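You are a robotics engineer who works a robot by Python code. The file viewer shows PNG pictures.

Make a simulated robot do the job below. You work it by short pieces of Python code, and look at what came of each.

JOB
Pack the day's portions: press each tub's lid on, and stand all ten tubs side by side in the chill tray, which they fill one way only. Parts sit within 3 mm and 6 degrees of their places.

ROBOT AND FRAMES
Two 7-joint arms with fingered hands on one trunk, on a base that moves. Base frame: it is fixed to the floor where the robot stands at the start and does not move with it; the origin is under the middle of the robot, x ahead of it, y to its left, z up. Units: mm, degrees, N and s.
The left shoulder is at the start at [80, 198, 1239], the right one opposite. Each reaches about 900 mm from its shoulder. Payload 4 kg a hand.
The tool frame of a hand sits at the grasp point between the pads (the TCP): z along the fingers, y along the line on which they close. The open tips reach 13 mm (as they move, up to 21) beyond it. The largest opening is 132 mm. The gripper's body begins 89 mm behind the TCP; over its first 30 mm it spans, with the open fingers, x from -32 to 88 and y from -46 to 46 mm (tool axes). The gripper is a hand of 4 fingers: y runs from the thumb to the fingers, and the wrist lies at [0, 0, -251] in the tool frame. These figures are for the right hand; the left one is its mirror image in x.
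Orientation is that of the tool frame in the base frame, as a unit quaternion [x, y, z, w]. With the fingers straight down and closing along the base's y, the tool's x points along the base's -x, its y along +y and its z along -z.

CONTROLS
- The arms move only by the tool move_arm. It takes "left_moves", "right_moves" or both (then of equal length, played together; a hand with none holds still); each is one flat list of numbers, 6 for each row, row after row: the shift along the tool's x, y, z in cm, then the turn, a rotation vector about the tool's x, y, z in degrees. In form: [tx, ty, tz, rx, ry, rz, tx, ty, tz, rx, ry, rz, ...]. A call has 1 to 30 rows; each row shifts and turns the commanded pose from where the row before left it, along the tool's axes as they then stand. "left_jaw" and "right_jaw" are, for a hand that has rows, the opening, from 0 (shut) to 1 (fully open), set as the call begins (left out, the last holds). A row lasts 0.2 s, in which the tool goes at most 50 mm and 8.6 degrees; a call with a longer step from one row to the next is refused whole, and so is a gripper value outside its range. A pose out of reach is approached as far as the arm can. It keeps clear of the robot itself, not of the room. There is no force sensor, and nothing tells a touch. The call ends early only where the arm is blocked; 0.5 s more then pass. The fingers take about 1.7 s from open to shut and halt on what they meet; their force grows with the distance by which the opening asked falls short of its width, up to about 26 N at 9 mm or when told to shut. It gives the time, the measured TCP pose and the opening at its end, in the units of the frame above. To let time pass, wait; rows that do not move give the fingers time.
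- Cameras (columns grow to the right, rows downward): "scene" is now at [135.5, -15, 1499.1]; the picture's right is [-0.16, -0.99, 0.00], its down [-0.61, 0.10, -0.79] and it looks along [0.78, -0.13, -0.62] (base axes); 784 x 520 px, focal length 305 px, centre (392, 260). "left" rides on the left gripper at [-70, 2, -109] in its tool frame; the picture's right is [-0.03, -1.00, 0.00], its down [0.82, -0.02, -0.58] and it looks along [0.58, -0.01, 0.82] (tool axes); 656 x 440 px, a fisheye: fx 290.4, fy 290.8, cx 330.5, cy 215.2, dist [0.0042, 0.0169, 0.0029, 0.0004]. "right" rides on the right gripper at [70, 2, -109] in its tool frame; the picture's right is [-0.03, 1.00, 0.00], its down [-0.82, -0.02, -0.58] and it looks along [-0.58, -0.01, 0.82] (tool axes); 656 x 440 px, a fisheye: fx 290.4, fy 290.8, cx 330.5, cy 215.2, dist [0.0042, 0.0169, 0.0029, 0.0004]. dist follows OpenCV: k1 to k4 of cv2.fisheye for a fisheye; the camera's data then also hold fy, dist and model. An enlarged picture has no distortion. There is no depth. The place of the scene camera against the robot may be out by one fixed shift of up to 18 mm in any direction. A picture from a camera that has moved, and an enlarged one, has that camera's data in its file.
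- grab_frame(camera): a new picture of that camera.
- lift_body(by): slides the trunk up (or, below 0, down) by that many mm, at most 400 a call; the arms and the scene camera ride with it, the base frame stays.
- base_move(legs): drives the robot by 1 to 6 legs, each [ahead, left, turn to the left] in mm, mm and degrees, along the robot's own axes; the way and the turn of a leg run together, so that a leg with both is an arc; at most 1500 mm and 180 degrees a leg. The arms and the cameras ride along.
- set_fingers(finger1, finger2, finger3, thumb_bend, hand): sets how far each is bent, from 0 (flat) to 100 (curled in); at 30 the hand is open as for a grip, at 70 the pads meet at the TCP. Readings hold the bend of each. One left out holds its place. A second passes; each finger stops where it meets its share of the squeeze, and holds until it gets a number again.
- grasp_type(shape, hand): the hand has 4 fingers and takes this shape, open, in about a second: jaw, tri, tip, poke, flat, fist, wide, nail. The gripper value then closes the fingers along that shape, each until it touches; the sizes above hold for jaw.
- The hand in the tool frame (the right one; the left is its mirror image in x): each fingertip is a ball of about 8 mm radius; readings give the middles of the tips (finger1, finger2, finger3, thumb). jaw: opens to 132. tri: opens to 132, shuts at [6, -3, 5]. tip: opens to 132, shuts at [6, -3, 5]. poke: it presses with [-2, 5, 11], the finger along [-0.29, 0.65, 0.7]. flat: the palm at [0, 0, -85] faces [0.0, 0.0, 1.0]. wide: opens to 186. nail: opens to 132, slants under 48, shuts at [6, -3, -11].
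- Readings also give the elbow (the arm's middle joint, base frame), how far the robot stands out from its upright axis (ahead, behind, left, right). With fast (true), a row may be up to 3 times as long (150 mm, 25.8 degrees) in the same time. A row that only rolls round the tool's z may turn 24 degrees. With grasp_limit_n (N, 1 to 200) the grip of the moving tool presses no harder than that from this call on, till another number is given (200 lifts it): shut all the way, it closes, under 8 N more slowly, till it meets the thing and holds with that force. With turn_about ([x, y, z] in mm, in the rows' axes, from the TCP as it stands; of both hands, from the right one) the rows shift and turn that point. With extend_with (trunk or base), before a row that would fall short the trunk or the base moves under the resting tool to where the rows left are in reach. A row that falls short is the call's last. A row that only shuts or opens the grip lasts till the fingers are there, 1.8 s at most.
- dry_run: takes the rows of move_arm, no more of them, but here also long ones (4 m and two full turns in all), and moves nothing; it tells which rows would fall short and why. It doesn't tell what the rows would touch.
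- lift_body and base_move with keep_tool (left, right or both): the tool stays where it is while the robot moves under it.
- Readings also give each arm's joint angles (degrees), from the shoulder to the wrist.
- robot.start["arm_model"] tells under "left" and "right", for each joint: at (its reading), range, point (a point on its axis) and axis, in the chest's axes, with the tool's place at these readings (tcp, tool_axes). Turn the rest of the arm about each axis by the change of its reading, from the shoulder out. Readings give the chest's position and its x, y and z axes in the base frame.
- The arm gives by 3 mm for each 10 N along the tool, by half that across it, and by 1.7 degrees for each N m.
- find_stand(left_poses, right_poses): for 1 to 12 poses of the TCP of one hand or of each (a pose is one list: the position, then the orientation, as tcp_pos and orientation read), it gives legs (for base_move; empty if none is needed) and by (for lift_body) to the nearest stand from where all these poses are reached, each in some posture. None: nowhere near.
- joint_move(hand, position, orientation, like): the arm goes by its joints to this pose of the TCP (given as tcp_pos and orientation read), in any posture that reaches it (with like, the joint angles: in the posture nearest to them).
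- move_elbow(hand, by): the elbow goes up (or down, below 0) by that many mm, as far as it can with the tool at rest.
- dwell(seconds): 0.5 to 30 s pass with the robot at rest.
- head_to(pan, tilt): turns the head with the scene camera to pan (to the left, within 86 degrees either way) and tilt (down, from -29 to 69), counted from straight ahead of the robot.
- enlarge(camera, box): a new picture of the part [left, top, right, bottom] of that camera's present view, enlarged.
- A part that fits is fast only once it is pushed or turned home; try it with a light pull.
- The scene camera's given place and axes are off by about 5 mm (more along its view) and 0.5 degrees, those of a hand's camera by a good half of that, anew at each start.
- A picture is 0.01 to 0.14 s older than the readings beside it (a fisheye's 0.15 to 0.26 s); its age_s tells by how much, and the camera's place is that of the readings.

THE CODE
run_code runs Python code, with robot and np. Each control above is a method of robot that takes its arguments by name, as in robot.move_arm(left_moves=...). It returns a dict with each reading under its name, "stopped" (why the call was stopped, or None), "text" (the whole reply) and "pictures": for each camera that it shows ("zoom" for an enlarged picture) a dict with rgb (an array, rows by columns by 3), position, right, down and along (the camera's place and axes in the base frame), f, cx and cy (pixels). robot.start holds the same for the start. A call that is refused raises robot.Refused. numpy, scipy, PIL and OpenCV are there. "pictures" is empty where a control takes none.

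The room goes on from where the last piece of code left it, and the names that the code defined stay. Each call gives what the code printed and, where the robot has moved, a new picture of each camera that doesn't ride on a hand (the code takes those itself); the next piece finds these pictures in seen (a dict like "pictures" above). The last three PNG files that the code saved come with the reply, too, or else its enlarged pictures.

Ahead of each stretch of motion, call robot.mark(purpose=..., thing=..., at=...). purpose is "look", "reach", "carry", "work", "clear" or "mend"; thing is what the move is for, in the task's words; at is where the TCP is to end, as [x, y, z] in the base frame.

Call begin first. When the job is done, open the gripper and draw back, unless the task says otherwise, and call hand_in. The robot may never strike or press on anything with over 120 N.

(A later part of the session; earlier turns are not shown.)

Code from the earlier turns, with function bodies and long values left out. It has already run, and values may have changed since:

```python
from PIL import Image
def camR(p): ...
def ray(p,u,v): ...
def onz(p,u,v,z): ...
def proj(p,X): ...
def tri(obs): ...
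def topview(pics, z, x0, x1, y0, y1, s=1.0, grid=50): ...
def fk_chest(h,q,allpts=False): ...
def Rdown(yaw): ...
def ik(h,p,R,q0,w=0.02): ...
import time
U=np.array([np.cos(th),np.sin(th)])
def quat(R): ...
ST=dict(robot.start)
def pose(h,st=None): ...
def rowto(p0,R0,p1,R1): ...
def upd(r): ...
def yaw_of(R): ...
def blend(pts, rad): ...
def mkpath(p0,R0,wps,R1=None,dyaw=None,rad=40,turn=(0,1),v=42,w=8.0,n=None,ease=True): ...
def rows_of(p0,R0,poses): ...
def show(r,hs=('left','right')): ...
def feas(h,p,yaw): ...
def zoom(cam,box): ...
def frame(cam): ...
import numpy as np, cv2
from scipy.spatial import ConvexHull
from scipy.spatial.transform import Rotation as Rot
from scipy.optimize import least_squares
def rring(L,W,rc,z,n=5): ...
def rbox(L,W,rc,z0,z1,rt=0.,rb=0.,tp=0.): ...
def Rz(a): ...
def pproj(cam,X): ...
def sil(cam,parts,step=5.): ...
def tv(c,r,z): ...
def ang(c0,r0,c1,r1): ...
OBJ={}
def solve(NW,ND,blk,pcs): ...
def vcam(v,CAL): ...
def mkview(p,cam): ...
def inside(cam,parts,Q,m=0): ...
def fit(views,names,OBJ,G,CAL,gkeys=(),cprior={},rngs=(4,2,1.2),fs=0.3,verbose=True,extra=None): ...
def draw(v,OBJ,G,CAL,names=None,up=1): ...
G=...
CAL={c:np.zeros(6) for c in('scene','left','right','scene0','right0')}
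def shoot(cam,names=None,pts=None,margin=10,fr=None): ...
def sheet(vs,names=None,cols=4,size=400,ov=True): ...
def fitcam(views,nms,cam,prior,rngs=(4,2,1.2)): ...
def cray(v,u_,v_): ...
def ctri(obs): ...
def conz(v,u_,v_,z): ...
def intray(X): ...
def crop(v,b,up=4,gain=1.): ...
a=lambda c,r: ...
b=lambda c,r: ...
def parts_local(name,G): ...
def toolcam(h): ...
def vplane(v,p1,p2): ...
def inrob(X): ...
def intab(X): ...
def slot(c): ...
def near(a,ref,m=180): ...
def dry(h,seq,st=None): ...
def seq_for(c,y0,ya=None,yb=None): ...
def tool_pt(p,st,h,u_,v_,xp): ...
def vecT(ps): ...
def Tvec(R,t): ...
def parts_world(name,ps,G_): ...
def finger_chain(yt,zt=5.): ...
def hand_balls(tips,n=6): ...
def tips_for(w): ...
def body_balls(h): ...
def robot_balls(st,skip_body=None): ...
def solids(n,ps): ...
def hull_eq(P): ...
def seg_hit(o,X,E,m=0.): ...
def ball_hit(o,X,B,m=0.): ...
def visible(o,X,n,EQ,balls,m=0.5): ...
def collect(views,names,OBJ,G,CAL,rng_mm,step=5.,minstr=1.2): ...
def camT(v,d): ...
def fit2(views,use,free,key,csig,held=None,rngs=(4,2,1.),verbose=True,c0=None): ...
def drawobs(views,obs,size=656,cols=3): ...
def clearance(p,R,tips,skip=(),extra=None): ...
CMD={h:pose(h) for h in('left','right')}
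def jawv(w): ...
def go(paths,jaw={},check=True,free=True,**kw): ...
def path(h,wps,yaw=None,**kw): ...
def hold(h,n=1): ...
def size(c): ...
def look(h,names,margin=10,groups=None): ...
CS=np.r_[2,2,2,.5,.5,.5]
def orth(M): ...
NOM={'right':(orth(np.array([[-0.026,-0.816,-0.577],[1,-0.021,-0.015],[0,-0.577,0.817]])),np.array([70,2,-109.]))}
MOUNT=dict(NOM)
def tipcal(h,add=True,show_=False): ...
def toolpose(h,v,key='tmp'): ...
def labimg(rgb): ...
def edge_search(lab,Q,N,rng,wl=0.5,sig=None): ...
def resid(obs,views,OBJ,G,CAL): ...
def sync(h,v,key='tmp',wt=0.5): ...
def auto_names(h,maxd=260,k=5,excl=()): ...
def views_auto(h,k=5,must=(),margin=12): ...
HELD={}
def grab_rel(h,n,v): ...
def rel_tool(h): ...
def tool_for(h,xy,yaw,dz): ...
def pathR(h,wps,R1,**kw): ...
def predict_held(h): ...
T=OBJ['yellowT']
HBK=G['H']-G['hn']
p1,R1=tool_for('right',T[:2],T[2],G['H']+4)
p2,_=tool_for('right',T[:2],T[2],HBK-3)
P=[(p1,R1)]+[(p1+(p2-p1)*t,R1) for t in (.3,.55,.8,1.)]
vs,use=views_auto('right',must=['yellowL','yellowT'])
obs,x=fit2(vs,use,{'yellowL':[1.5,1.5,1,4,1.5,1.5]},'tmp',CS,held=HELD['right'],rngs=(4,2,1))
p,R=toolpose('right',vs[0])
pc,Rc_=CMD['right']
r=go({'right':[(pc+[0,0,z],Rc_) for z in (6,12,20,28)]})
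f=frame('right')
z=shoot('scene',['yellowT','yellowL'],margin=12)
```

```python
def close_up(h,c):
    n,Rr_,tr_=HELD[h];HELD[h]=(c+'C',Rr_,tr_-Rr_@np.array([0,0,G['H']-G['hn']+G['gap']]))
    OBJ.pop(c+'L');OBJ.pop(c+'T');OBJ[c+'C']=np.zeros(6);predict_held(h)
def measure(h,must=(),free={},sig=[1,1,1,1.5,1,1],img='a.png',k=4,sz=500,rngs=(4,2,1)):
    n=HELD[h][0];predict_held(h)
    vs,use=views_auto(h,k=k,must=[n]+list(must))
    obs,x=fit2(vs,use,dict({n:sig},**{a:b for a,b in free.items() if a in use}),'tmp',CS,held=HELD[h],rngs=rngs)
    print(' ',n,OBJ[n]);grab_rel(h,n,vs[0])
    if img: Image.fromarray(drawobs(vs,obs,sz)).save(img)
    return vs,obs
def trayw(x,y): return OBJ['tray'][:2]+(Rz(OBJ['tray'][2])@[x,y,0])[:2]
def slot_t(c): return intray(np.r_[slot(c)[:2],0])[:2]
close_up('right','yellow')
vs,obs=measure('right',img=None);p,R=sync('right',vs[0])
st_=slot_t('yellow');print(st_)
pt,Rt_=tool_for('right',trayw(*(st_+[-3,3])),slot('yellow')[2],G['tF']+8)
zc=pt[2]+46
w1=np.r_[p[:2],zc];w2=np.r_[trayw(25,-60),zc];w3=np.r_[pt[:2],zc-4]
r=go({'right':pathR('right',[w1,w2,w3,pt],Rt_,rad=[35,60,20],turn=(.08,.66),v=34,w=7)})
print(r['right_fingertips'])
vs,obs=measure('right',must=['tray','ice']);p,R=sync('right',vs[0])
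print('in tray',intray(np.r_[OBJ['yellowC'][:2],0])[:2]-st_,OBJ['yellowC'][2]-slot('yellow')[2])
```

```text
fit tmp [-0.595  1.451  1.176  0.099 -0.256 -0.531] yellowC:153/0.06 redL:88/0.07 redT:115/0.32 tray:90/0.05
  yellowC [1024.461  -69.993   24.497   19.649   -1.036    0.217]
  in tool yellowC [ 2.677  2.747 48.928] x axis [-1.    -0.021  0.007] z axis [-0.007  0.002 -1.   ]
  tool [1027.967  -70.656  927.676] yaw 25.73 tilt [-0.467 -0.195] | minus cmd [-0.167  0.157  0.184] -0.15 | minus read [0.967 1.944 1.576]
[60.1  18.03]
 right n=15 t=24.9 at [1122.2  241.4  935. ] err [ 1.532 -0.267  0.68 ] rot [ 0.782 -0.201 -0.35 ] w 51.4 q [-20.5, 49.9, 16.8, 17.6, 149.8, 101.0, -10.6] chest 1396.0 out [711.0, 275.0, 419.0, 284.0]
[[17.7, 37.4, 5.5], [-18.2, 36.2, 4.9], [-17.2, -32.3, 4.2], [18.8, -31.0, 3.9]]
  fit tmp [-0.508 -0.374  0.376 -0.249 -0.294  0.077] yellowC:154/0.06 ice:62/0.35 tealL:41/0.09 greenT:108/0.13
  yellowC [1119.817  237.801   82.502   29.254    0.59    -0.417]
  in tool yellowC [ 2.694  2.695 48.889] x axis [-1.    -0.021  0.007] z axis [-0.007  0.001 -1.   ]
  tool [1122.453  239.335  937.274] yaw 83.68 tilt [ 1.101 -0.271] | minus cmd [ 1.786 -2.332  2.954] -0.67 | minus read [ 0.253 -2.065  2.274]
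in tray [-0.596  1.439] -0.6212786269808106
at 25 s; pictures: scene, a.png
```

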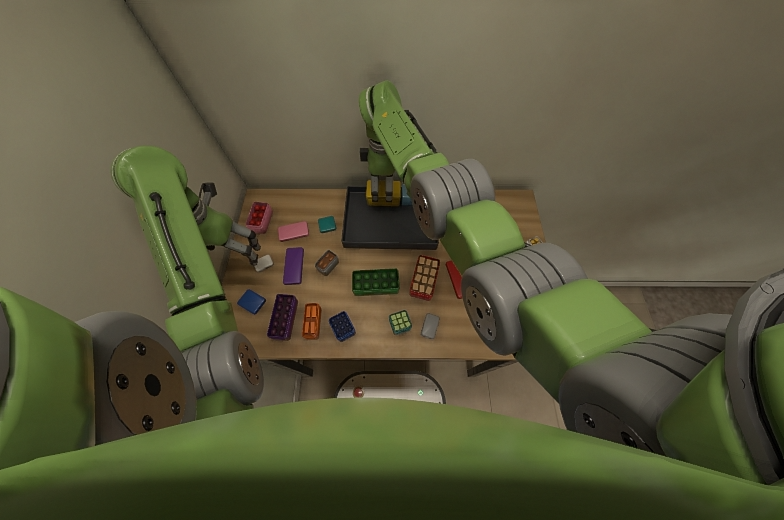

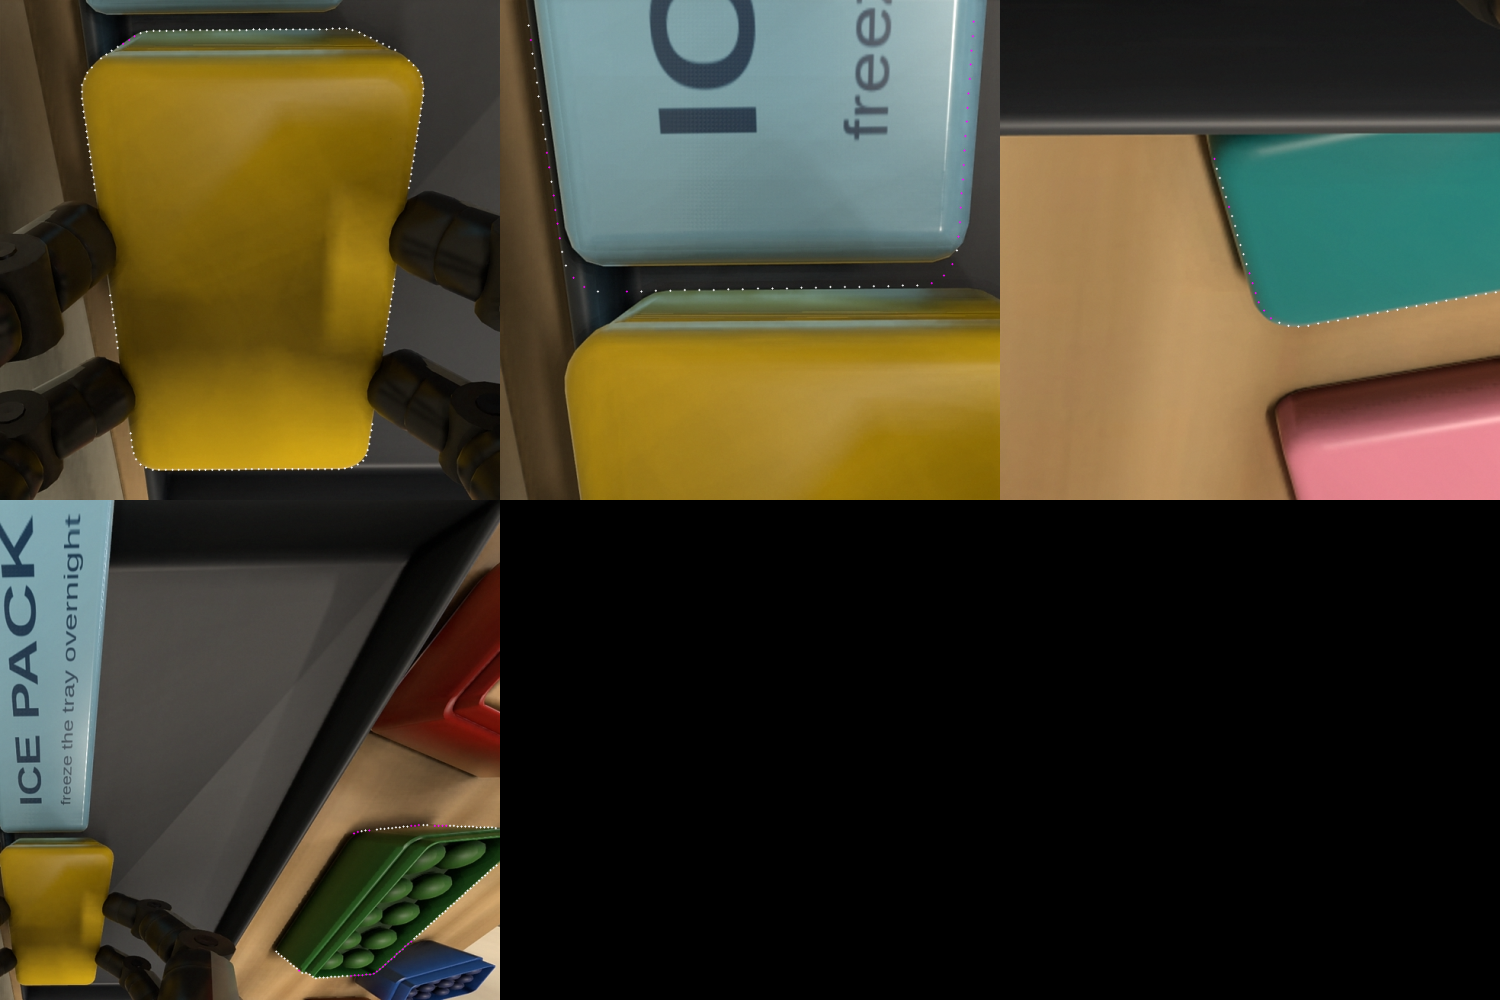

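```python
lib4=r'''
def sil3(o,parts,sp=1.5):
    H=[ConvexHull(P) for P in parts];st=np.r_[0,np.cumsum([len(P) for P in parts])];A=np.vstack(parts);I=[];J=[];T=[];K=[]
    for k,h in enumerate(H):
        fr=h.equations[:,:3]@o+h.equations[:,3]>0
        a,m=np.where(fr[:,None]&~fr[h.neighbors]);s=h.simplices
        i=s[a,(m+1)%3]+st[k];j=s[a,(m+2)%3]+st[k];l=np.linalg.norm(A[i]-A[j],axis=1)
        for q,(ii,jj,ll) in enumerate(zip(i,j,l)):
            n=int(ll/sp+((q*0.618)%1))
            if n and ll>0.2: I+=[ii]*n;J+=[jj]*n;T+=list((np.arange(n)+.5)/n);K+=[k]*n
    I,J,T,K=map(np.array,(I,J,T,K))
    if len(I)==0: return I,J,T,np.zeros((0,3)),K
    X=A[I]*(1-T[:,None])+A[J]*T[:,None];ok=np.ones(len(X),bool)
    if len(parts)>1:
        far=o+(X-o)*3
        for k,h in enumerate(H): ok&=~((K!=k)&seg_hit(o,far,h.equations,0.1))
    return I[ok],J[ok],T[ok],X[ok],K[ok]
def collect(views,names,OBJ,G,CAL,rng_mm,minstr=1.2,**kw):
    out=[];PW={n:parts_world(n,OBJ[n],G) for n in names};EQ={n:[hull_eq(P) for P in solids(n,OBJ[n])] for n in OBJ};cache={}
    EO={n:(EQ[n] if n!='tray' else [hull_eq(parts_world(n,OBJ[n],G)[0])]) for n in OBJ}
    for vi,v in enumerate(views):
        cam=vcam(v,CAL);h,w=v['rgb'].shape[:2];o=cam[0]
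        for n in names:
            if 'only' in v and n not in v['only']: continue
            ck=(n,tuple(np.round(o,2)))
            if ck not in cache:
                I,J,T,X,K=sil3(o,PW[n],2.0 if n=='tray' else 1.5)
                ok=visible(o,X,n,EQ,v.get('balls'),0.3) if len(X) else np.zeros(0,bool)
                if ok.any():
                    far=o+(X-o)*3;m=rng_mm*0.9+0.3
                    for k,Es in EO.items():
                        if k!=n and np.linalg.norm(OBJ[k][:2]-OBJ[n][:2])<(260 if 'tray' in(k,n) else 170):
                            ok&=~(np.any([seg_hit(o,far,E,m) for E in Es],0)&~np.any([seg_hit(o,far,E,-m) for E in Es],0))
                cache[ck]=(I[ok],J[ok],T[ok],X[ok],K[ok])
            I,J,T,X,K=cache[ck]
            if len(X)<4: continue
            c=(X-o)@cam[1];Q=pproj(cam,X);ok=(c[:,2]>0.35*np.linalg.norm(c,axis=1))&(Q[:,0]>0)&(Q[:,0]<w)&(Q[:,1]>0)&(Q[:,1]<h)
            if ok.sum()<4: continue
            I,J,T,X,K,Q,c=I[ok],J[ok],T[ok],X[ok],K[ok],Q[ok],c[ok];A=np.vstack(PW[n]);d=A[J]-A[I];d/=np.linalg.norm(d,axis=1,keepdims=True)
            n3=np.cross(d,X-o);n3/=np.linalg.norm(n3,axis=1,keepdims=True);cen=np.array([P.mean(0) for P in PW[n]])[K];n3*=np.sign(((X-cen)*n3).sum(1))[:,None]
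            t2=pproj(cam,X+d*.2)-Q;N=np.c_[t2[:,1],-t2[:,0]];N/=np.linalg.norm(N,axis=1,keepdims=True);sc=((pproj(cam,X+n3*.2)-Q)*N).sum(1)/.2;N*=np.sign(sc)[:,None];sc=abs(sc)
            off,st,ok=edge_search(v['lab'],Q,N,max(2.,rng_mm*np.median(sc)))
            ok&=st>minstr*np.minimum(1,2.3/sc)
            if ok.sum()>3: out.append(dict(vi=vi,n=n,I=I[ok],J=J[ok],T=T[ok,None],X=X[ok],E=(Q+N*off[:,None])[ok],N=N[ok],sc=sc[ok]))
    return out
def resid(obs,views,OBJ,G,CAL,raw=False):
    PW={};cams={};res=[]
    for o in obs:
        n=o['n']
        if n not in PW: PW[n]=np.vstack(parts_world(n,OBJ[n],G))
        if o['vi'] not in cams: cams[o['vi']]=vcam(views[o['vi']],CAL)
        if 'W' not in o:
            zb=G['z0']+(OBJ[n][3] if len(OBJ[n])>3 else 0)+(G['tF'] if n=='ice' else 0)
            o['W']=np.where((o['X'][:,2]-zb<2.)&(zb<G['z0']+G['tF']+2),0.35 if n[-1] in 'TC' else 0.6,1.)
        A=PW[n];q=pproj(cams[o['vi']],A[o['I']]*(1-o['T'])+A[o['J']]*o['T'])
        r=((o['E']-q)*o['N']).sum(1)/o['sc'];res.append((q,r) if raw else r*o['W'])
    return res
_PL={}
def parts_world(name,ps,G_):
    if G_ is G:
        k=(name,tuple(G.values()))
        if k not in _PL: _PL[k]=parts_local(name,G)
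        L=_PL[k]
    else: L=parts_local(name,G_)
    R,t=vecT(ps);t[2]+=G_['z0']-G['z0'];return [P@R.T+t for P in L]
def fit3(views,free,keys,held=None,rngs=(3,1.8,1.),verbose=True,use=None):
    """keys: camera key -> sigma(6); free: name -> sigma(6); held: (key, name, Rrel, trel)"""
    ks=list(keys);c0={k:CAL[k].copy() for k in ks};fn=list(free);base={n:np.r_[OBJ[n],np.zeros(6-len(OBJ[n]))] for n in fn};nk=6*len(ks)
    use=use or list(OBJ)
    if held: vh=[v for v in views if v['cam']==held[0]][0]
    def unpack(x):
        C2=dict(CAL);O2=dict(OBJ)
        for i,k in enumerate(ks): C2[k]=c0[k]+x[6*i:6*i+6]*keys[k]
        if held:
            Rc,oc=camT(vh,C2[held[0]]);O2[held[1]]=hb=Tvec(Rc@held[2],oc+Rc@held[3])
        for i,n in enumerate(fn): O2[n]=(hb if held and n==held[1] else base[n])+x[nk+6*i:nk+6+6*i]*np.array(free[n])
        return O2,C2
    x=np.zeros(nk+6*len(fn))
    for rg in rngs:
        O2,C2=unpack(x);OBJ.update(O2);CAL.update(C2);obs=collect(views,use,OBJ,G,CAL,rg)
        if not obs: print('no edges');return []
        def f(x):
            O2,C2=unpack(x);r=np.concatenate(resid(obs,views,O2,G,C2));s=max(.25,rg/4)
            return np.r_[np.sign(r)*s*np.sqrt(np.log1p((r/s)**2)),x*0.7]
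        x=least_squares(lambda y:f(y-10),x+10,method='lm',xtol=1e-7,ftol=1e-4,max_nfev=10*len(x)).x-10
    O2,C2=unpack(x);OBJ.update(O2);CAL.update(C2);rs=resid(obs,views,OBJ,G,CAL,True)
    if verbose:
        for k in ks:
            by={}
            for o,r in zip(obs,rs):
                if views[o['vi']]['cam']==k: by.setdefault(o['n'],[]).append(r[1])
            print('  fit',k,(CAL[k]-c0[k]).round(2),' '.join('%s:%d/%.2f'%(n,len(np.concatenate(r)),np.median(abs(np.concatenate(r)))) for n,r in by.items()))
    return obs
def drawobs(views,obs,size=656,cols=3):
    ims=[];rs=resid(obs,views,OBJ,G,CAL,True)
    for vi,v in enumerate(views):
        im=np.clip(v['rgb'].astype(float)*1.3,0,255).astype(np.uint8)
        for o,(q,e) in zip(obs,rs):
            if o['vi']==vi:
                for a,b in zip(q,abs(e)): cv2.circle(im,(int(a[0]),int(a[1])),1,(255,255,255) if b<0.4 else (255,0,255),-1)
        ims.append(cv2.resize(im,(size,int(size*im.shape[0]/im.shape[1])),interpolation=cv2.INTER_AREA))
    cols=min(cols,len(ims));H=max(i.shape[0] for i in ims);ims=[np.pad(i,((0,H-i.shape[0]),(0,0),(0,0))) for i in ims]
    while len(ims)%cols: ims.append(np.zeros_like(ims[0]))
    return np.vstack([np.hstack(ims[i:i+cols]) for i in range(0,len(ims),cols)])
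HBOX=[[250,55,425,280],[100,10,330,200],[330,10,560,200],[215,200,445,385],[500,60,656,330],[0,60,156,330]]
def hand_views(h,boxes=None):
    balls=robot_balls(ST,skip_body=h);vs=[]
    for b in boxes or HBOX:
        v=mkview(zoom(h,b),'tmp');v['balls']=balls;vs.append(v)
    CAL['tmp']=CAL[h].copy();return vs
def scene_views(centres):
    fr=frame('scene');balls=robot_balls(ST);vs=[];v0=mkview(fr,'scene')
    for c in centres:
        u=pproj(vcam(v0,CAL),np.r_[c[:2],G['z0']+35][None])[0];b=np.round([u[0]-65,u[1]-43]);v=mkview(zoom('scene',[b[0],b[1],b[0]+130,b[1]+86]),'stmp');v['balls']=balls;vs.append(v)
    CAL['stmp']=CAL['scene'].copy();return vs
SS=np.r_[1.5,1.5,1.5,.2,.2,.2]
def measure(h,free={},sig=[1,1,1,1.5,1,1],img='a.png',sz=470,scene=None,boxes=None,rngs=(3,1.8,1.)):
    held=HELD.get(h);vs=hand_views(h,boxes);keys={'tmp':CS};fr=dict(free)
    if held: predict_held(h);fr[held[0]]=sig
    if scene is not None: vs+=scene_views(scene);keys['stmp']=SS
    obs=fit3(vs,fr,keys,held=('tmp',)+held if held else None,rngs=rngs)
    for n in fr: print(' ',n,OBJ[n])
    if held: grab_rel(h,held[0],vs[0])
    if img: Image.fromarray(drawobs(vs,obs,sz,4)).save(img)
    return vs,obs
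def slot_err(c):
    o=OBJ[c+'C'];return np.r_[intray(np.r_[o[:2],0])[:2]-slot_t(c),(o[2]-slot(c)[2]+45)%90-45,o[3]-G['tF']]
'''
open('lib4.py','w').write(lib4);exec(lib4)
t=time.time()
CAL['right']=np.r_[0.2,0,1.0,.3,-.3,.1]
vs,obs=measure('right',scene=[OBJ['tray'],[850,400]]);print(time.time()-t)
print(toolpose('right',vs[0])[0],pose('right')[0],CMD['right'][0]);print(slot_err('yellow'))
```

```text
fit tmp [-1.72  2.1   1.66  0.01  0.19 -0.23] tray:421/0.13 ice:273/0.16 yellowC:775/0.16 greenT:464/0.48 pinkL:201/0.45 tealL:189/0.12 purpleT:266/0.16 orangeT:394/0.31 blueT:264/0.12 redT:147/0.71
  fit stmp [-0.16 -0.93 -0.37 -0.06  0.01 -0.02] tealL:67/0.08 greyT:158/0.14 redT:15/0.13 tray:313/0.10 yellowC:122/0.11 whiteL:51/0.20 purpleL:151/0.07 blueL:11/0.08 purpleT:166/0.10 orangeT:131/0.05 blueT:101/0.09 greenT:189/0.09 tealT:50/0.17
  yellowC [1120.727  240.308   82.978   28.957    0.435   -0.319]
  in tool yellowC [ 2.499  2.781 48.889] x axis [-1.    -0.021  0.004] z axis [-0.004  0.002 -1.   ]
8.718281984329224
[1123.543  241.922  936.959] [1122.2  241.4  935. ] [1122.453  239.335  937.274]
[ 0.007  4.037 -0.145 10.657]
at 25 s; pictures: a.png
```

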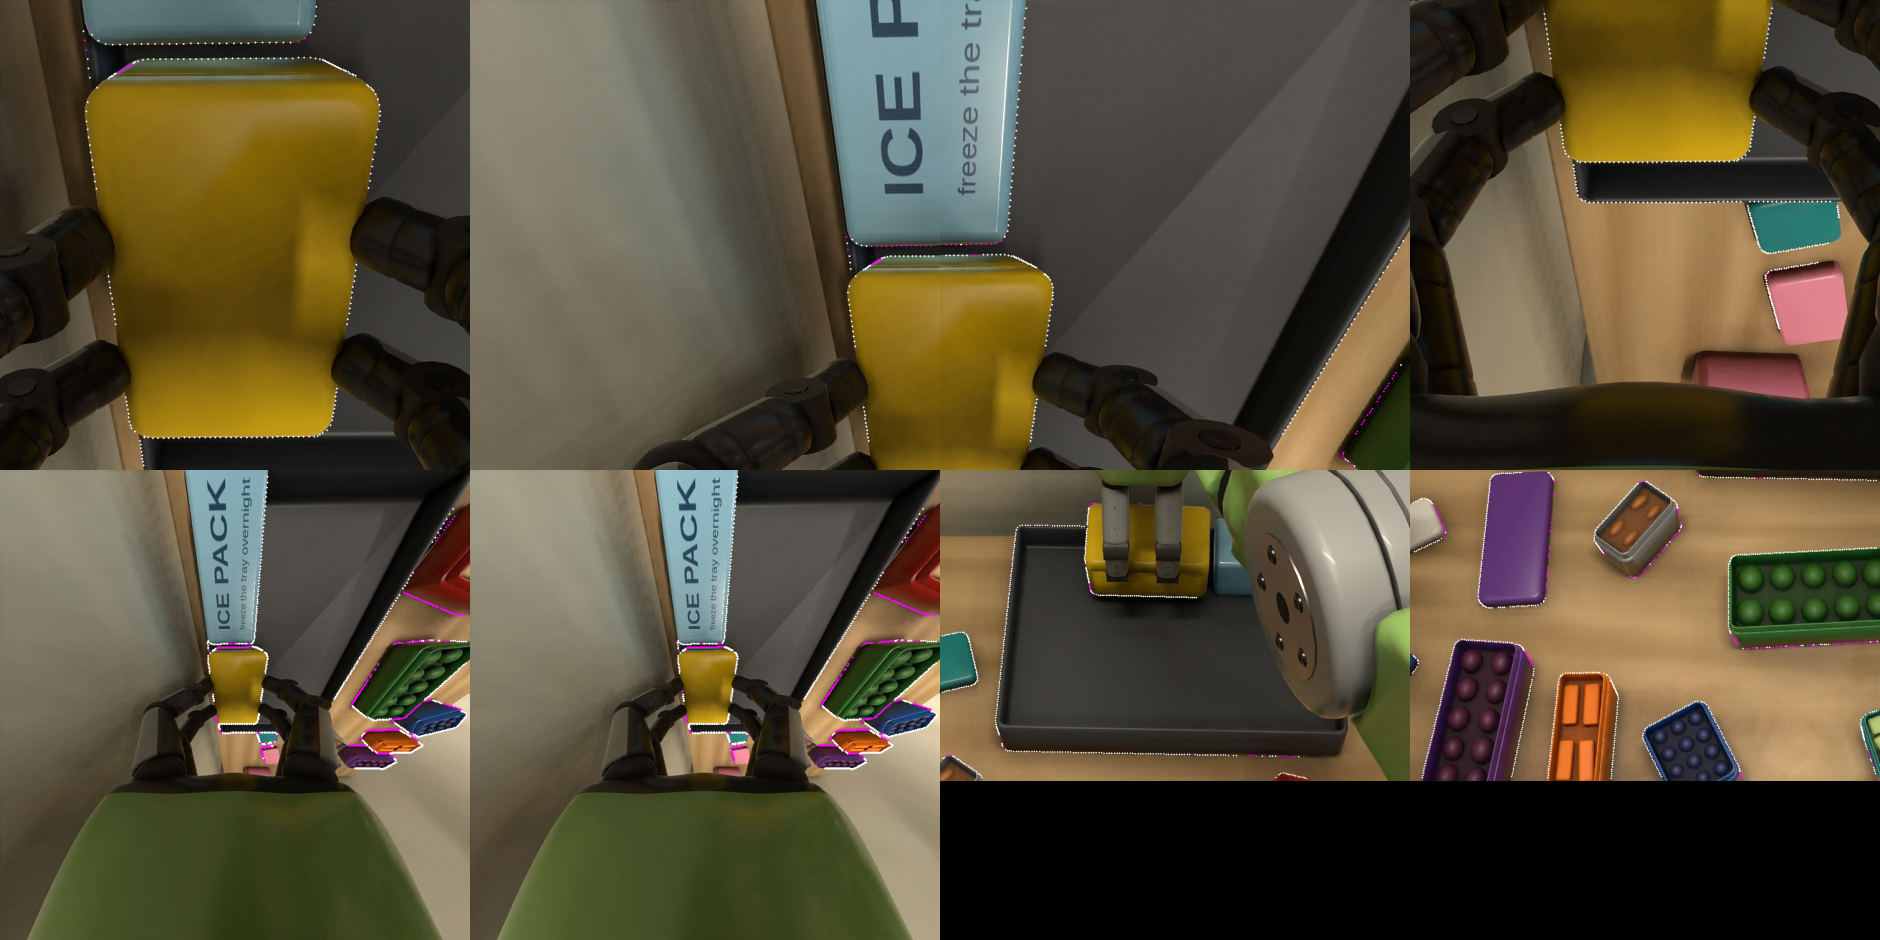

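```python
HBOX=[[250,55,425,280],[130,10,330,180],[330,10,530,180],[225,215,435,380],[500,70,620,190],[40,70,160,190]]
p,R=sync('right',vs[0],wt=0.)
S=slot('yellow');p1,R1=tool_for('right',S[:2],S[2],G['tF']+4);p2=p1-[0,0,5.5]
r=go({'right':[((p+p1)/2+[0,0,1],R1),(p1,R1),(p2,R1)]})
vs,obs=measure('right',scene=[OBJ['tray'],[850,400]])
print(toolpose('right',vs[0])[0],pose('right')[0],CMD['right'][0]);print(slot_err('yellow'))
```

```text
tool [1123.543  241.922  936.959] yaw 84.19 tilt [ 0.692 -0.239] | minus cmd [ 1.089  2.587 -0.315] 0.51 | minus read [1.343 0.522 1.959]
 right n=3 t=26.1 at [1122.1  236.2  923.5] err [-1.219 -2.094 -1.272] rot [ 0.314 -0.026 -0.332] w 51.3 q [-20.4, 52.1, 12.9, 17.2, 150.5, 98.4, -9.5] chest 1396.0 out [711.0, 275.0, 419.0, 284.0]
  fit tmp [-1.38  1.36  0.53  0.09  0.21 -0.1 ] tray:150/0.07 ice:88/0.05 yellowC:212/0.05 pinkL:35/0.08 tealL:42/0.06 greenT:74/0.73
  fit stmp [ 0.01 -0.98 -0.5  -0.07  0.   -0.01] tealL:66/0.10 greyT:158/0.16 redT:15/0.13 tray:317/0.07 yellowC:110/0.58 whiteL:51/0.23 purpleL:156/0.08 blueL:11/0.06 purpleT:165/0.10 orangeT:130/0.05 blueT:101/0.10 greenT:188/0.11 tealT:51/0.20
  yellowC [1119.602  235.43    83.105   17.619   -1.129    0.076]
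  in tool yellowC [ 2.991  2.65  48.327] x axis [-1.    -0.019  0.023] z axis [-0.023 -0.001 -1.   ]
[1122.464  238.01   925.036] [1122.1  236.2  923.5] [1123.319  238.294  924.772]
[-0.526 -0.94  -0.019 -0.681]
at 26 s; pictures: scene, a.png
```

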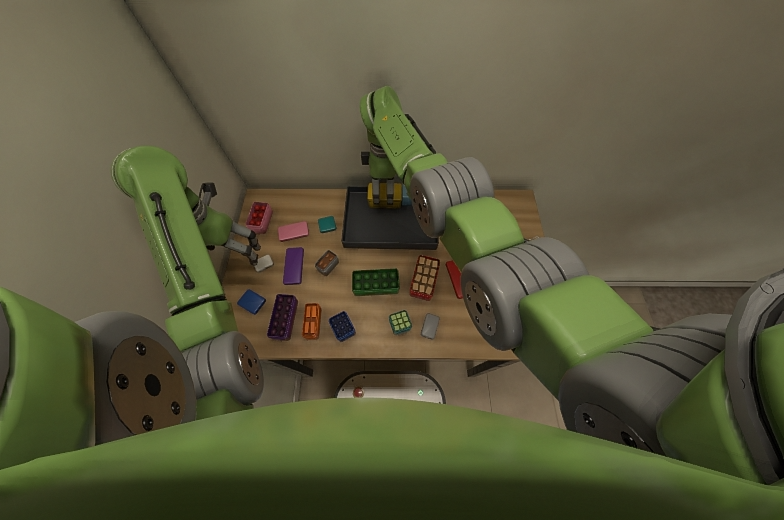

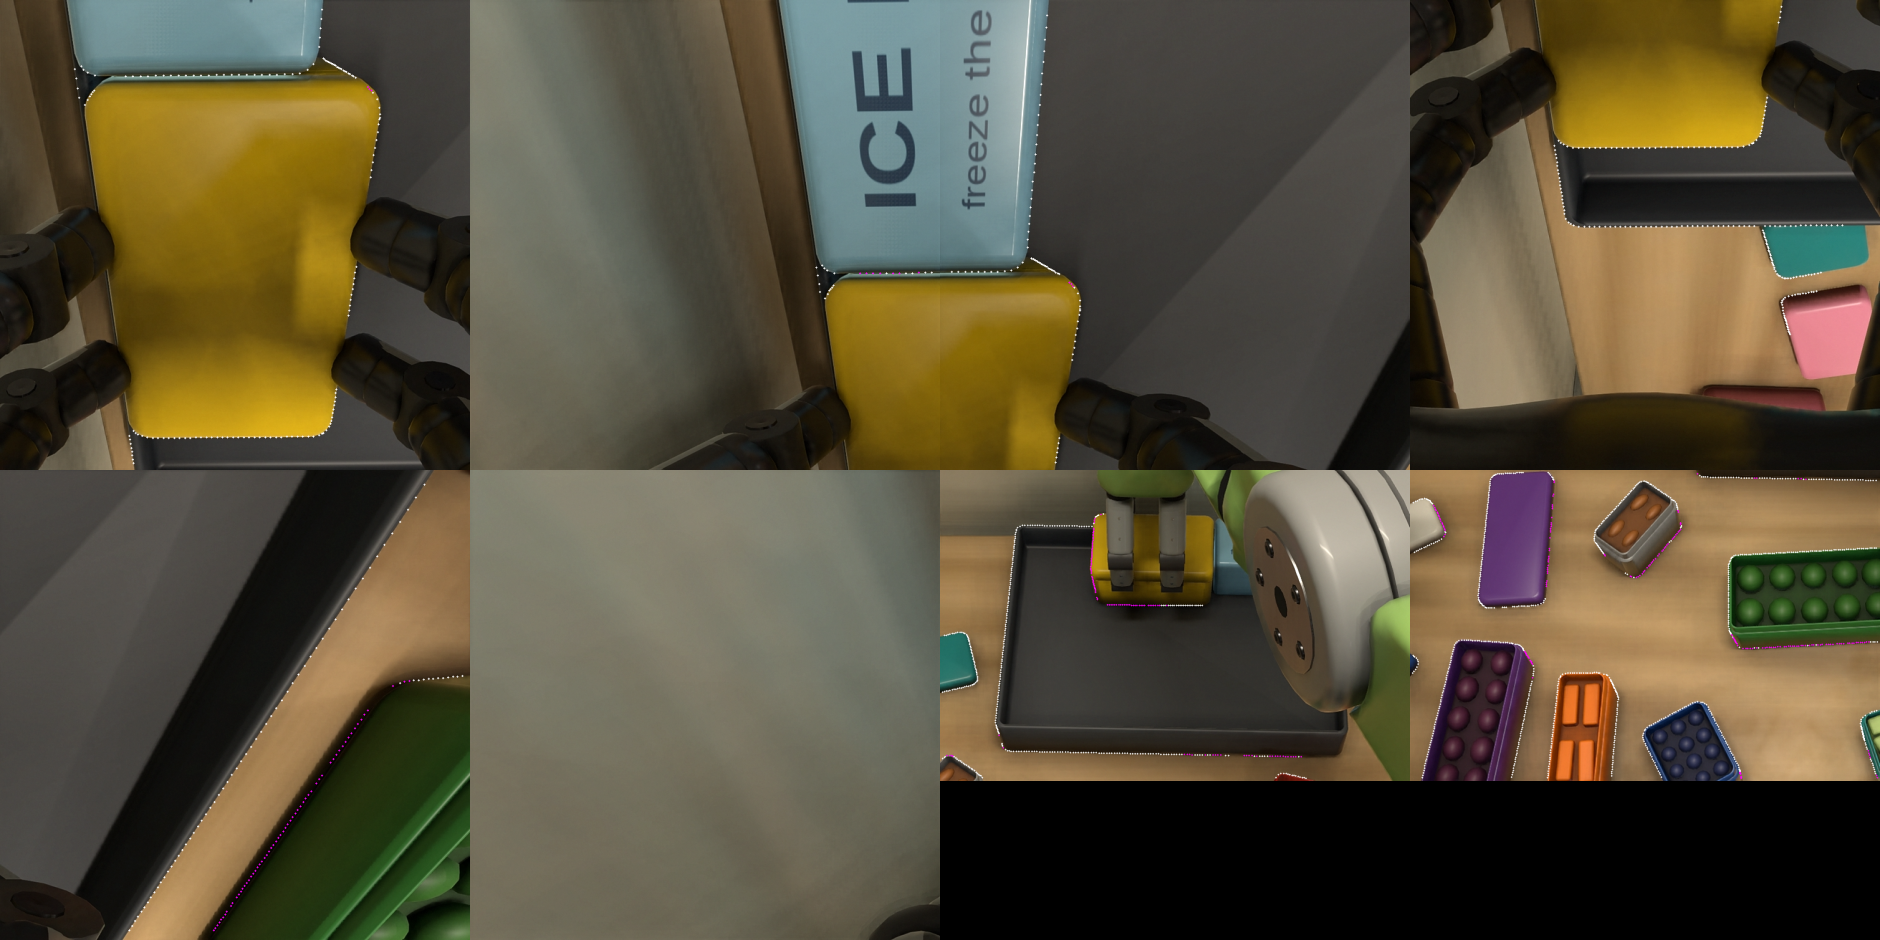

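```python
CAL['scene']=CAL['stmp'].copy();CAL['right']=np.r_[-0.8,0.8,1.2,.35,-.15,0.]
CMD['left']=pose('left')
tipcal('left')
B=OBJ['blueL'];GL=OBJ['greenL']
yb=B[2]-180
for dx in (0,-20,-40):
    A=path('left',[np.r_[CMD['left'][0][:2]+[-10,-5],945],np.r_[B[:2]+dx*U,925],np.r_[B[:2]+dx*U,900]],yb,rad=30,turn=(0,.85))
    t=robot.dry_run(left_moves=rows_of(*CMD['left'],A))['text'];print(dx,len(A),t[:260])
for dx in (0,-20,-40):
    p=CMD['right'][0]
    A=path('right',[np.r_[p[:2]-3*U,975],np.r_[GL[:2]+dx*U+[40,0],945],np.r_[GL[:2]+dx*U,900]],GL[2]+90,rad=40,turn=(0.1,.85))
    t=robot.dry_run(right_moves=rows_of(*CMD['right'],A))['text'];print(dx,len(A),t[:260])
```

```text
mount left [ 0.14  -1.385 -1.92   0.004  0.022 -0.076] res 0.13360231635118236
0 17 every row is in reach
left fingertips at the last pose, as now bent (base frame): [[879.0, 559.0, 896.0], [900.0, 589.0, 896.0], [816.0, 647.0, 896.0], [796.0, 617.0, 896.0]]
-20 17 every row is in reach
left fingertips at the last pose, as now bent (base frame): [[860.0, 561.0, 896.0], [880.0, 590.0, 896.0], [796.0, 648.0, 896.0], [776.0, 619.0, 896.0]]
-40 17 every row is in reach
left fingertips at the last pose, as now bent (base frame): [[840.0, 563.0, 896.0], [860.0, 592.0, 896.0], [776.0, 650.0, 896.0], [756.0, 621.0, 896.0]]
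0 14 every row is in reach
right fingertips at the last pose, as now bent (base frame): [[700.0, -36.0, 894.0], [703.0, 0.0, 894.0], [771.0, -5.0, 895.0], [767.0, -41.0, 895.0]]
-20 14 every row is in reach
right fingertips at the last pose, as now bent (base frame): [[680.0, -33.0, 894.0], [683.0, 2.0, 894.0], [751.0, -3.0, 895.0], [747.0, -38.0, 895.0]]
-40 15 right hand would fall short: row 15 (row 15: the arm would meet the robot's body; short by 5.0 mm and 0.0 degrees; another posture of the arm reaches the last pose; with extend_with the robot looks for a place from which the rows are in reach)
right fingertips
at 26 s; pictures: scene, 546_zoom.png
```

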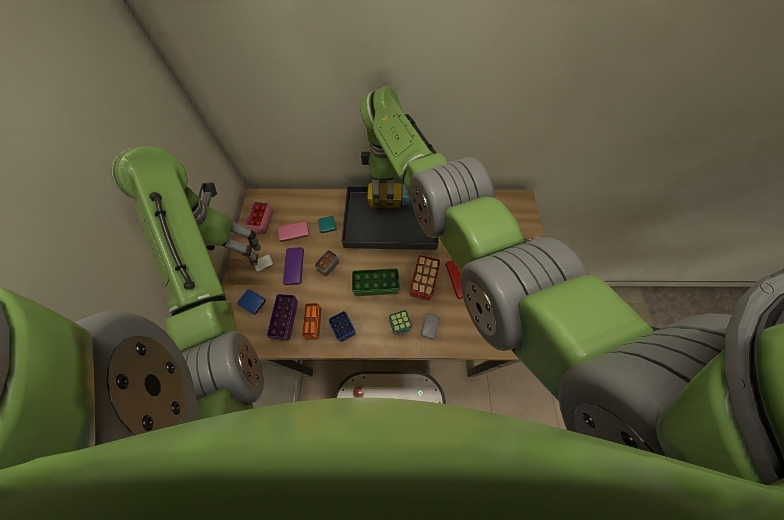

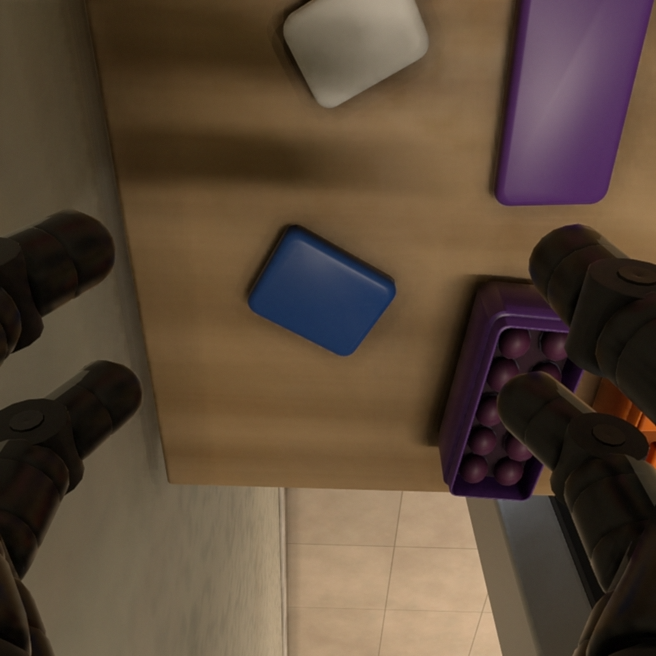

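```python
def both(A,B,da=0,db=0):
    return A,B
p,R=CMD['right']
robot.mark(purpose='clear',thing='yellow tub',at=[float(p[0]),float(p[1]),975.])
r=go({'right':hold('right')},{'right':jawv(66)},check=False);print(r['right_fingertips'])
HELD.pop('right');OBJ['yellowC']=np.r_[slot('yellow'),G['tF'],0,0]
robot.mark(purpose='reach',thing='blue lid',at=[float(B[0]),float(B[1]),873.])
Al=path('left',[np.r_[CMD['left'][0][:2]+[-10,-5],945],np.r_[B[:2],925],np.r_[B[:2],888]],yb,rad=25,turn=(0,.8))
Ar=[(p+np.r_[-1.5*U,6],R),(p+np.r_[-3*U,18],R)]
Ar+=mkpath(*Ar[-1],[np.r_[p[:2]-5*U,975],np.r_[GL[:2]+[50,0],945],np.r_[GL[:2],915]],Rdown(GL[2]+90),rad=40,turn=(0.1,.85),n=len(Al)-2)
r=go({'left':Al,'right':Ar},{'left':jawv(46.7+13)})
vs,obs=measure('left',free={'blueL':[.4,.4,.3,1e-3,1e-3,1e-3]});sync('left',vs[0])
sv=scene_views([OBJ['tray']]);ob=fit3(sv,{'yellowC':[1.5,1.5,1,.3,1e-3,1e-3]},{'stmp':SS});print(slot_err('yellow'))
Image.fromarray(drawobs(sv,ob,784)).save('b.png')
```

```text
right n=1 t=27.4 at [1121.6  236.2  923.4] err [-1.719 -2.094 -1.372] rot [ 0.314 -0.026 -0.332] w 67.9 q [-20.4, 51.9, 13.0, 17.2, 150.4, 98.4, -9.5] chest 1396.0 out [715.0, 275.0, 419.0, 284.0]
[[18.1, 41.4, 5.4], [-17.7, 41.7, 5.6], [-18.1, -42.2, 4.7], [19.4, -42.1, 5.0]]
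 left n=17 t=31.2 at [869.2 595.8 931.7] err [21.124 -7.056 43.7  ] rot [ 0.005 -0.258 23.13 ] w 60.9 q [28.5, -38.4, 68.4, 79.9, 55.0, -141.4, 20.8] chest 1374.3 out [465.0, 275.0, 405.0, 318.0]
 right n=17 t=31.2 at [850.   27.6 950.8] err [109.835  47.367  35.8  ] rot [ 0.642 -0.185 -0.498] w 67.8 q [5.0, -37.4, 68.6, 82.1, 119.7, 149.0, -66.8] chest 1374.3 out [465.0, 275.0, 405.0, 318.0]
STOPPED stopped in row 15 (right hand): the arm was blocked (arm near the robot's body); the commanded pose is now the measured one
  fit tmp [ 5.42 -3.23  2.12 -0.79 -0.45 -0.38] blueL:102/0.39 pinkL:154/0.10 whiteL:50/0.71 purpleL:149/0.18 pinkT:132/0.13 purpleT:107/0.08
  blueL [847.778 602.883  55.296  -0.     -0.      0.   ]
  tool [868.304 598.207 929.933] yaw -101.21 tilt [ 0.553 -0.872] | minus cmd [-0.896  2.407 -1.767] 0.40 | minus read [-0.896  2.407 -1.767]
  fit stmp [-0.57  0.69  0.5   0.04  0.03 -0.03] tealL:61/0.07 greyT:23/0.08 redT:14/0.02 tray:375/0.07 ice:184/0.18 yellowC:195/0.08
[-1.692  0.366 -0.234 -0.019]
at 31 s; pictures: scene, a.png, b.png
```

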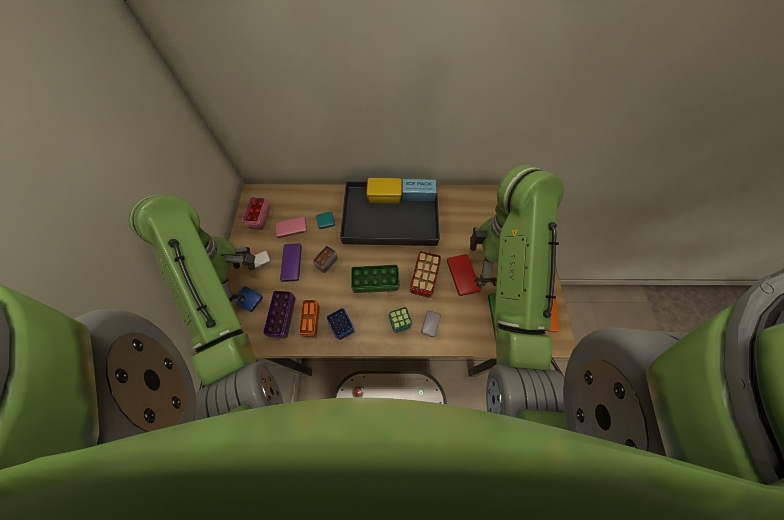

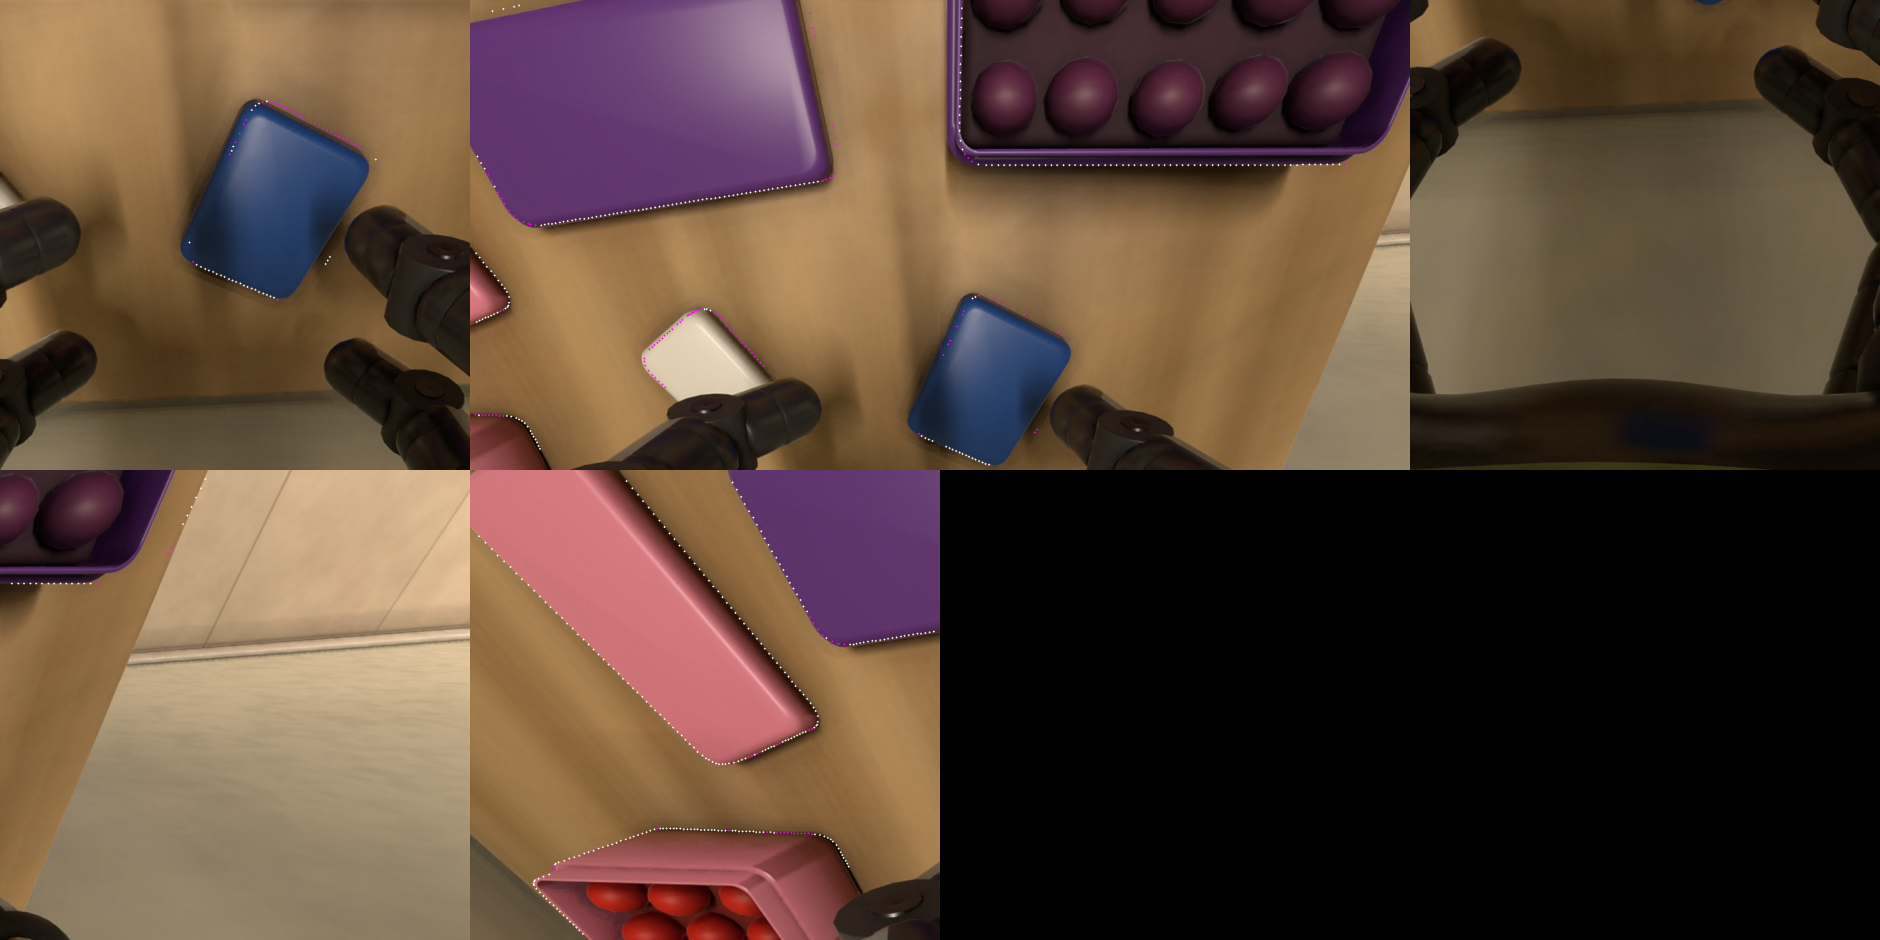

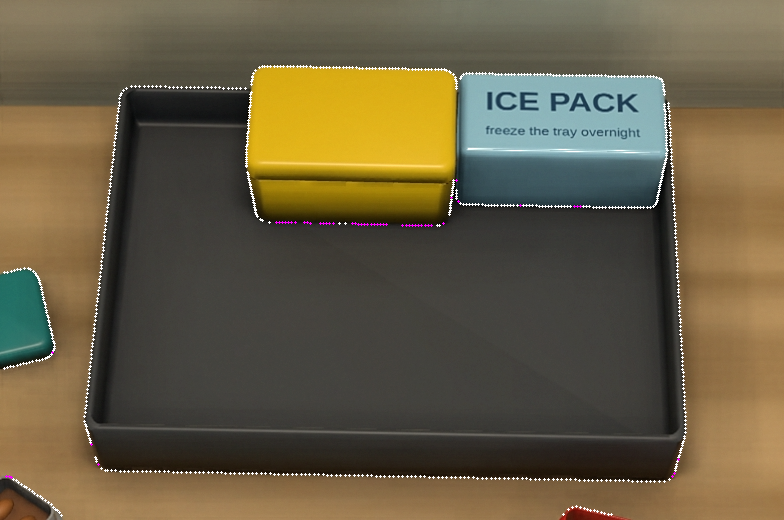

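```python
print(ST['trunk travel left (down, up)'])
robot.mark(purpose='reach',thing='blue lid',at=[float(B[0]),float(B[1]),873.])
r=upd(robot.lift_body(by=50,keep_tool='both'));show(r);print(r['trunk travel left (down, up)'],r['left_elbow'],r['right_elbow'])
CMD={h:pose(h) for h in('left','right')}
def cal_from_mount(h):
    return np.r_[NOM[h][0].T@(MOUNT[h][1]-NOM[h][1]),Rot.from_matrix(NOM[h][0].T@MOUNT[h][0]).as_rotvec(degrees=True)]
print(cal_from_mount('left'),cal_from_mount('right'))
CAL['left']=cal_from_mount('left')
vs,obs=measure('left',free={'blueL':[.4,.4,.3,1e-3,1e-3,1e-3]},rngs=(8,4,2,1));sync('left',vs[0]);print(CAL['tmp'])
```

```text
[-784.0, 56.0]
t 33.4 stopped None
  left [868.3 596.4 931.3] yaw -101.45 zax [ 0.006  0.002 -1.   ] w 60.9 q [28.4, -38.8, 67.8, 78.3, 51.4, -136.3, 17.3]
  right [848.3  27.5 950.2] yaw 85.38 zax [ 0.003  0.011 -1.   ] w 67.8 q [5.0, -37.4, 67.2, 81.1, 123.9, 143.7, -62.6]
  base [479.1, 288.3, -5.6] chest [482.7, 287.0, 1388.1]
[-797.0, 43.0] [587.1, 481.6, 1127.2] [552.1, 81.1, 1127.7]
[ 1.387  1.247 -1.465  0.004  0.022 -0.076] [-0.366 -0.412  2.641  0.048 -0.109  0.132]
  fit tmp [ 1.51  0.32  0.9  -0.74 -0.04 -0.42] blueL:247/0.32 pinkL:152/0.27 whiteL:56/0.15 purpleL:176/0.07 pinkT:132/0.14 purpleT:128/0.02
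  blueL [847.671 603.446  55.244  -0.     -0.      0.   ]
  tool [867.567 598.384 931.496] yaw -101.15 tilt [ 0.423 -0.574] | minus cmd [-0.733  1.984  0.196] 0.29 | minus read [-0.733  1.984  0.196]
[ 2.9    1.568 -0.566 -0.731 -0.019 -0.494]
at 33 s; pictures: scene, a.png
```

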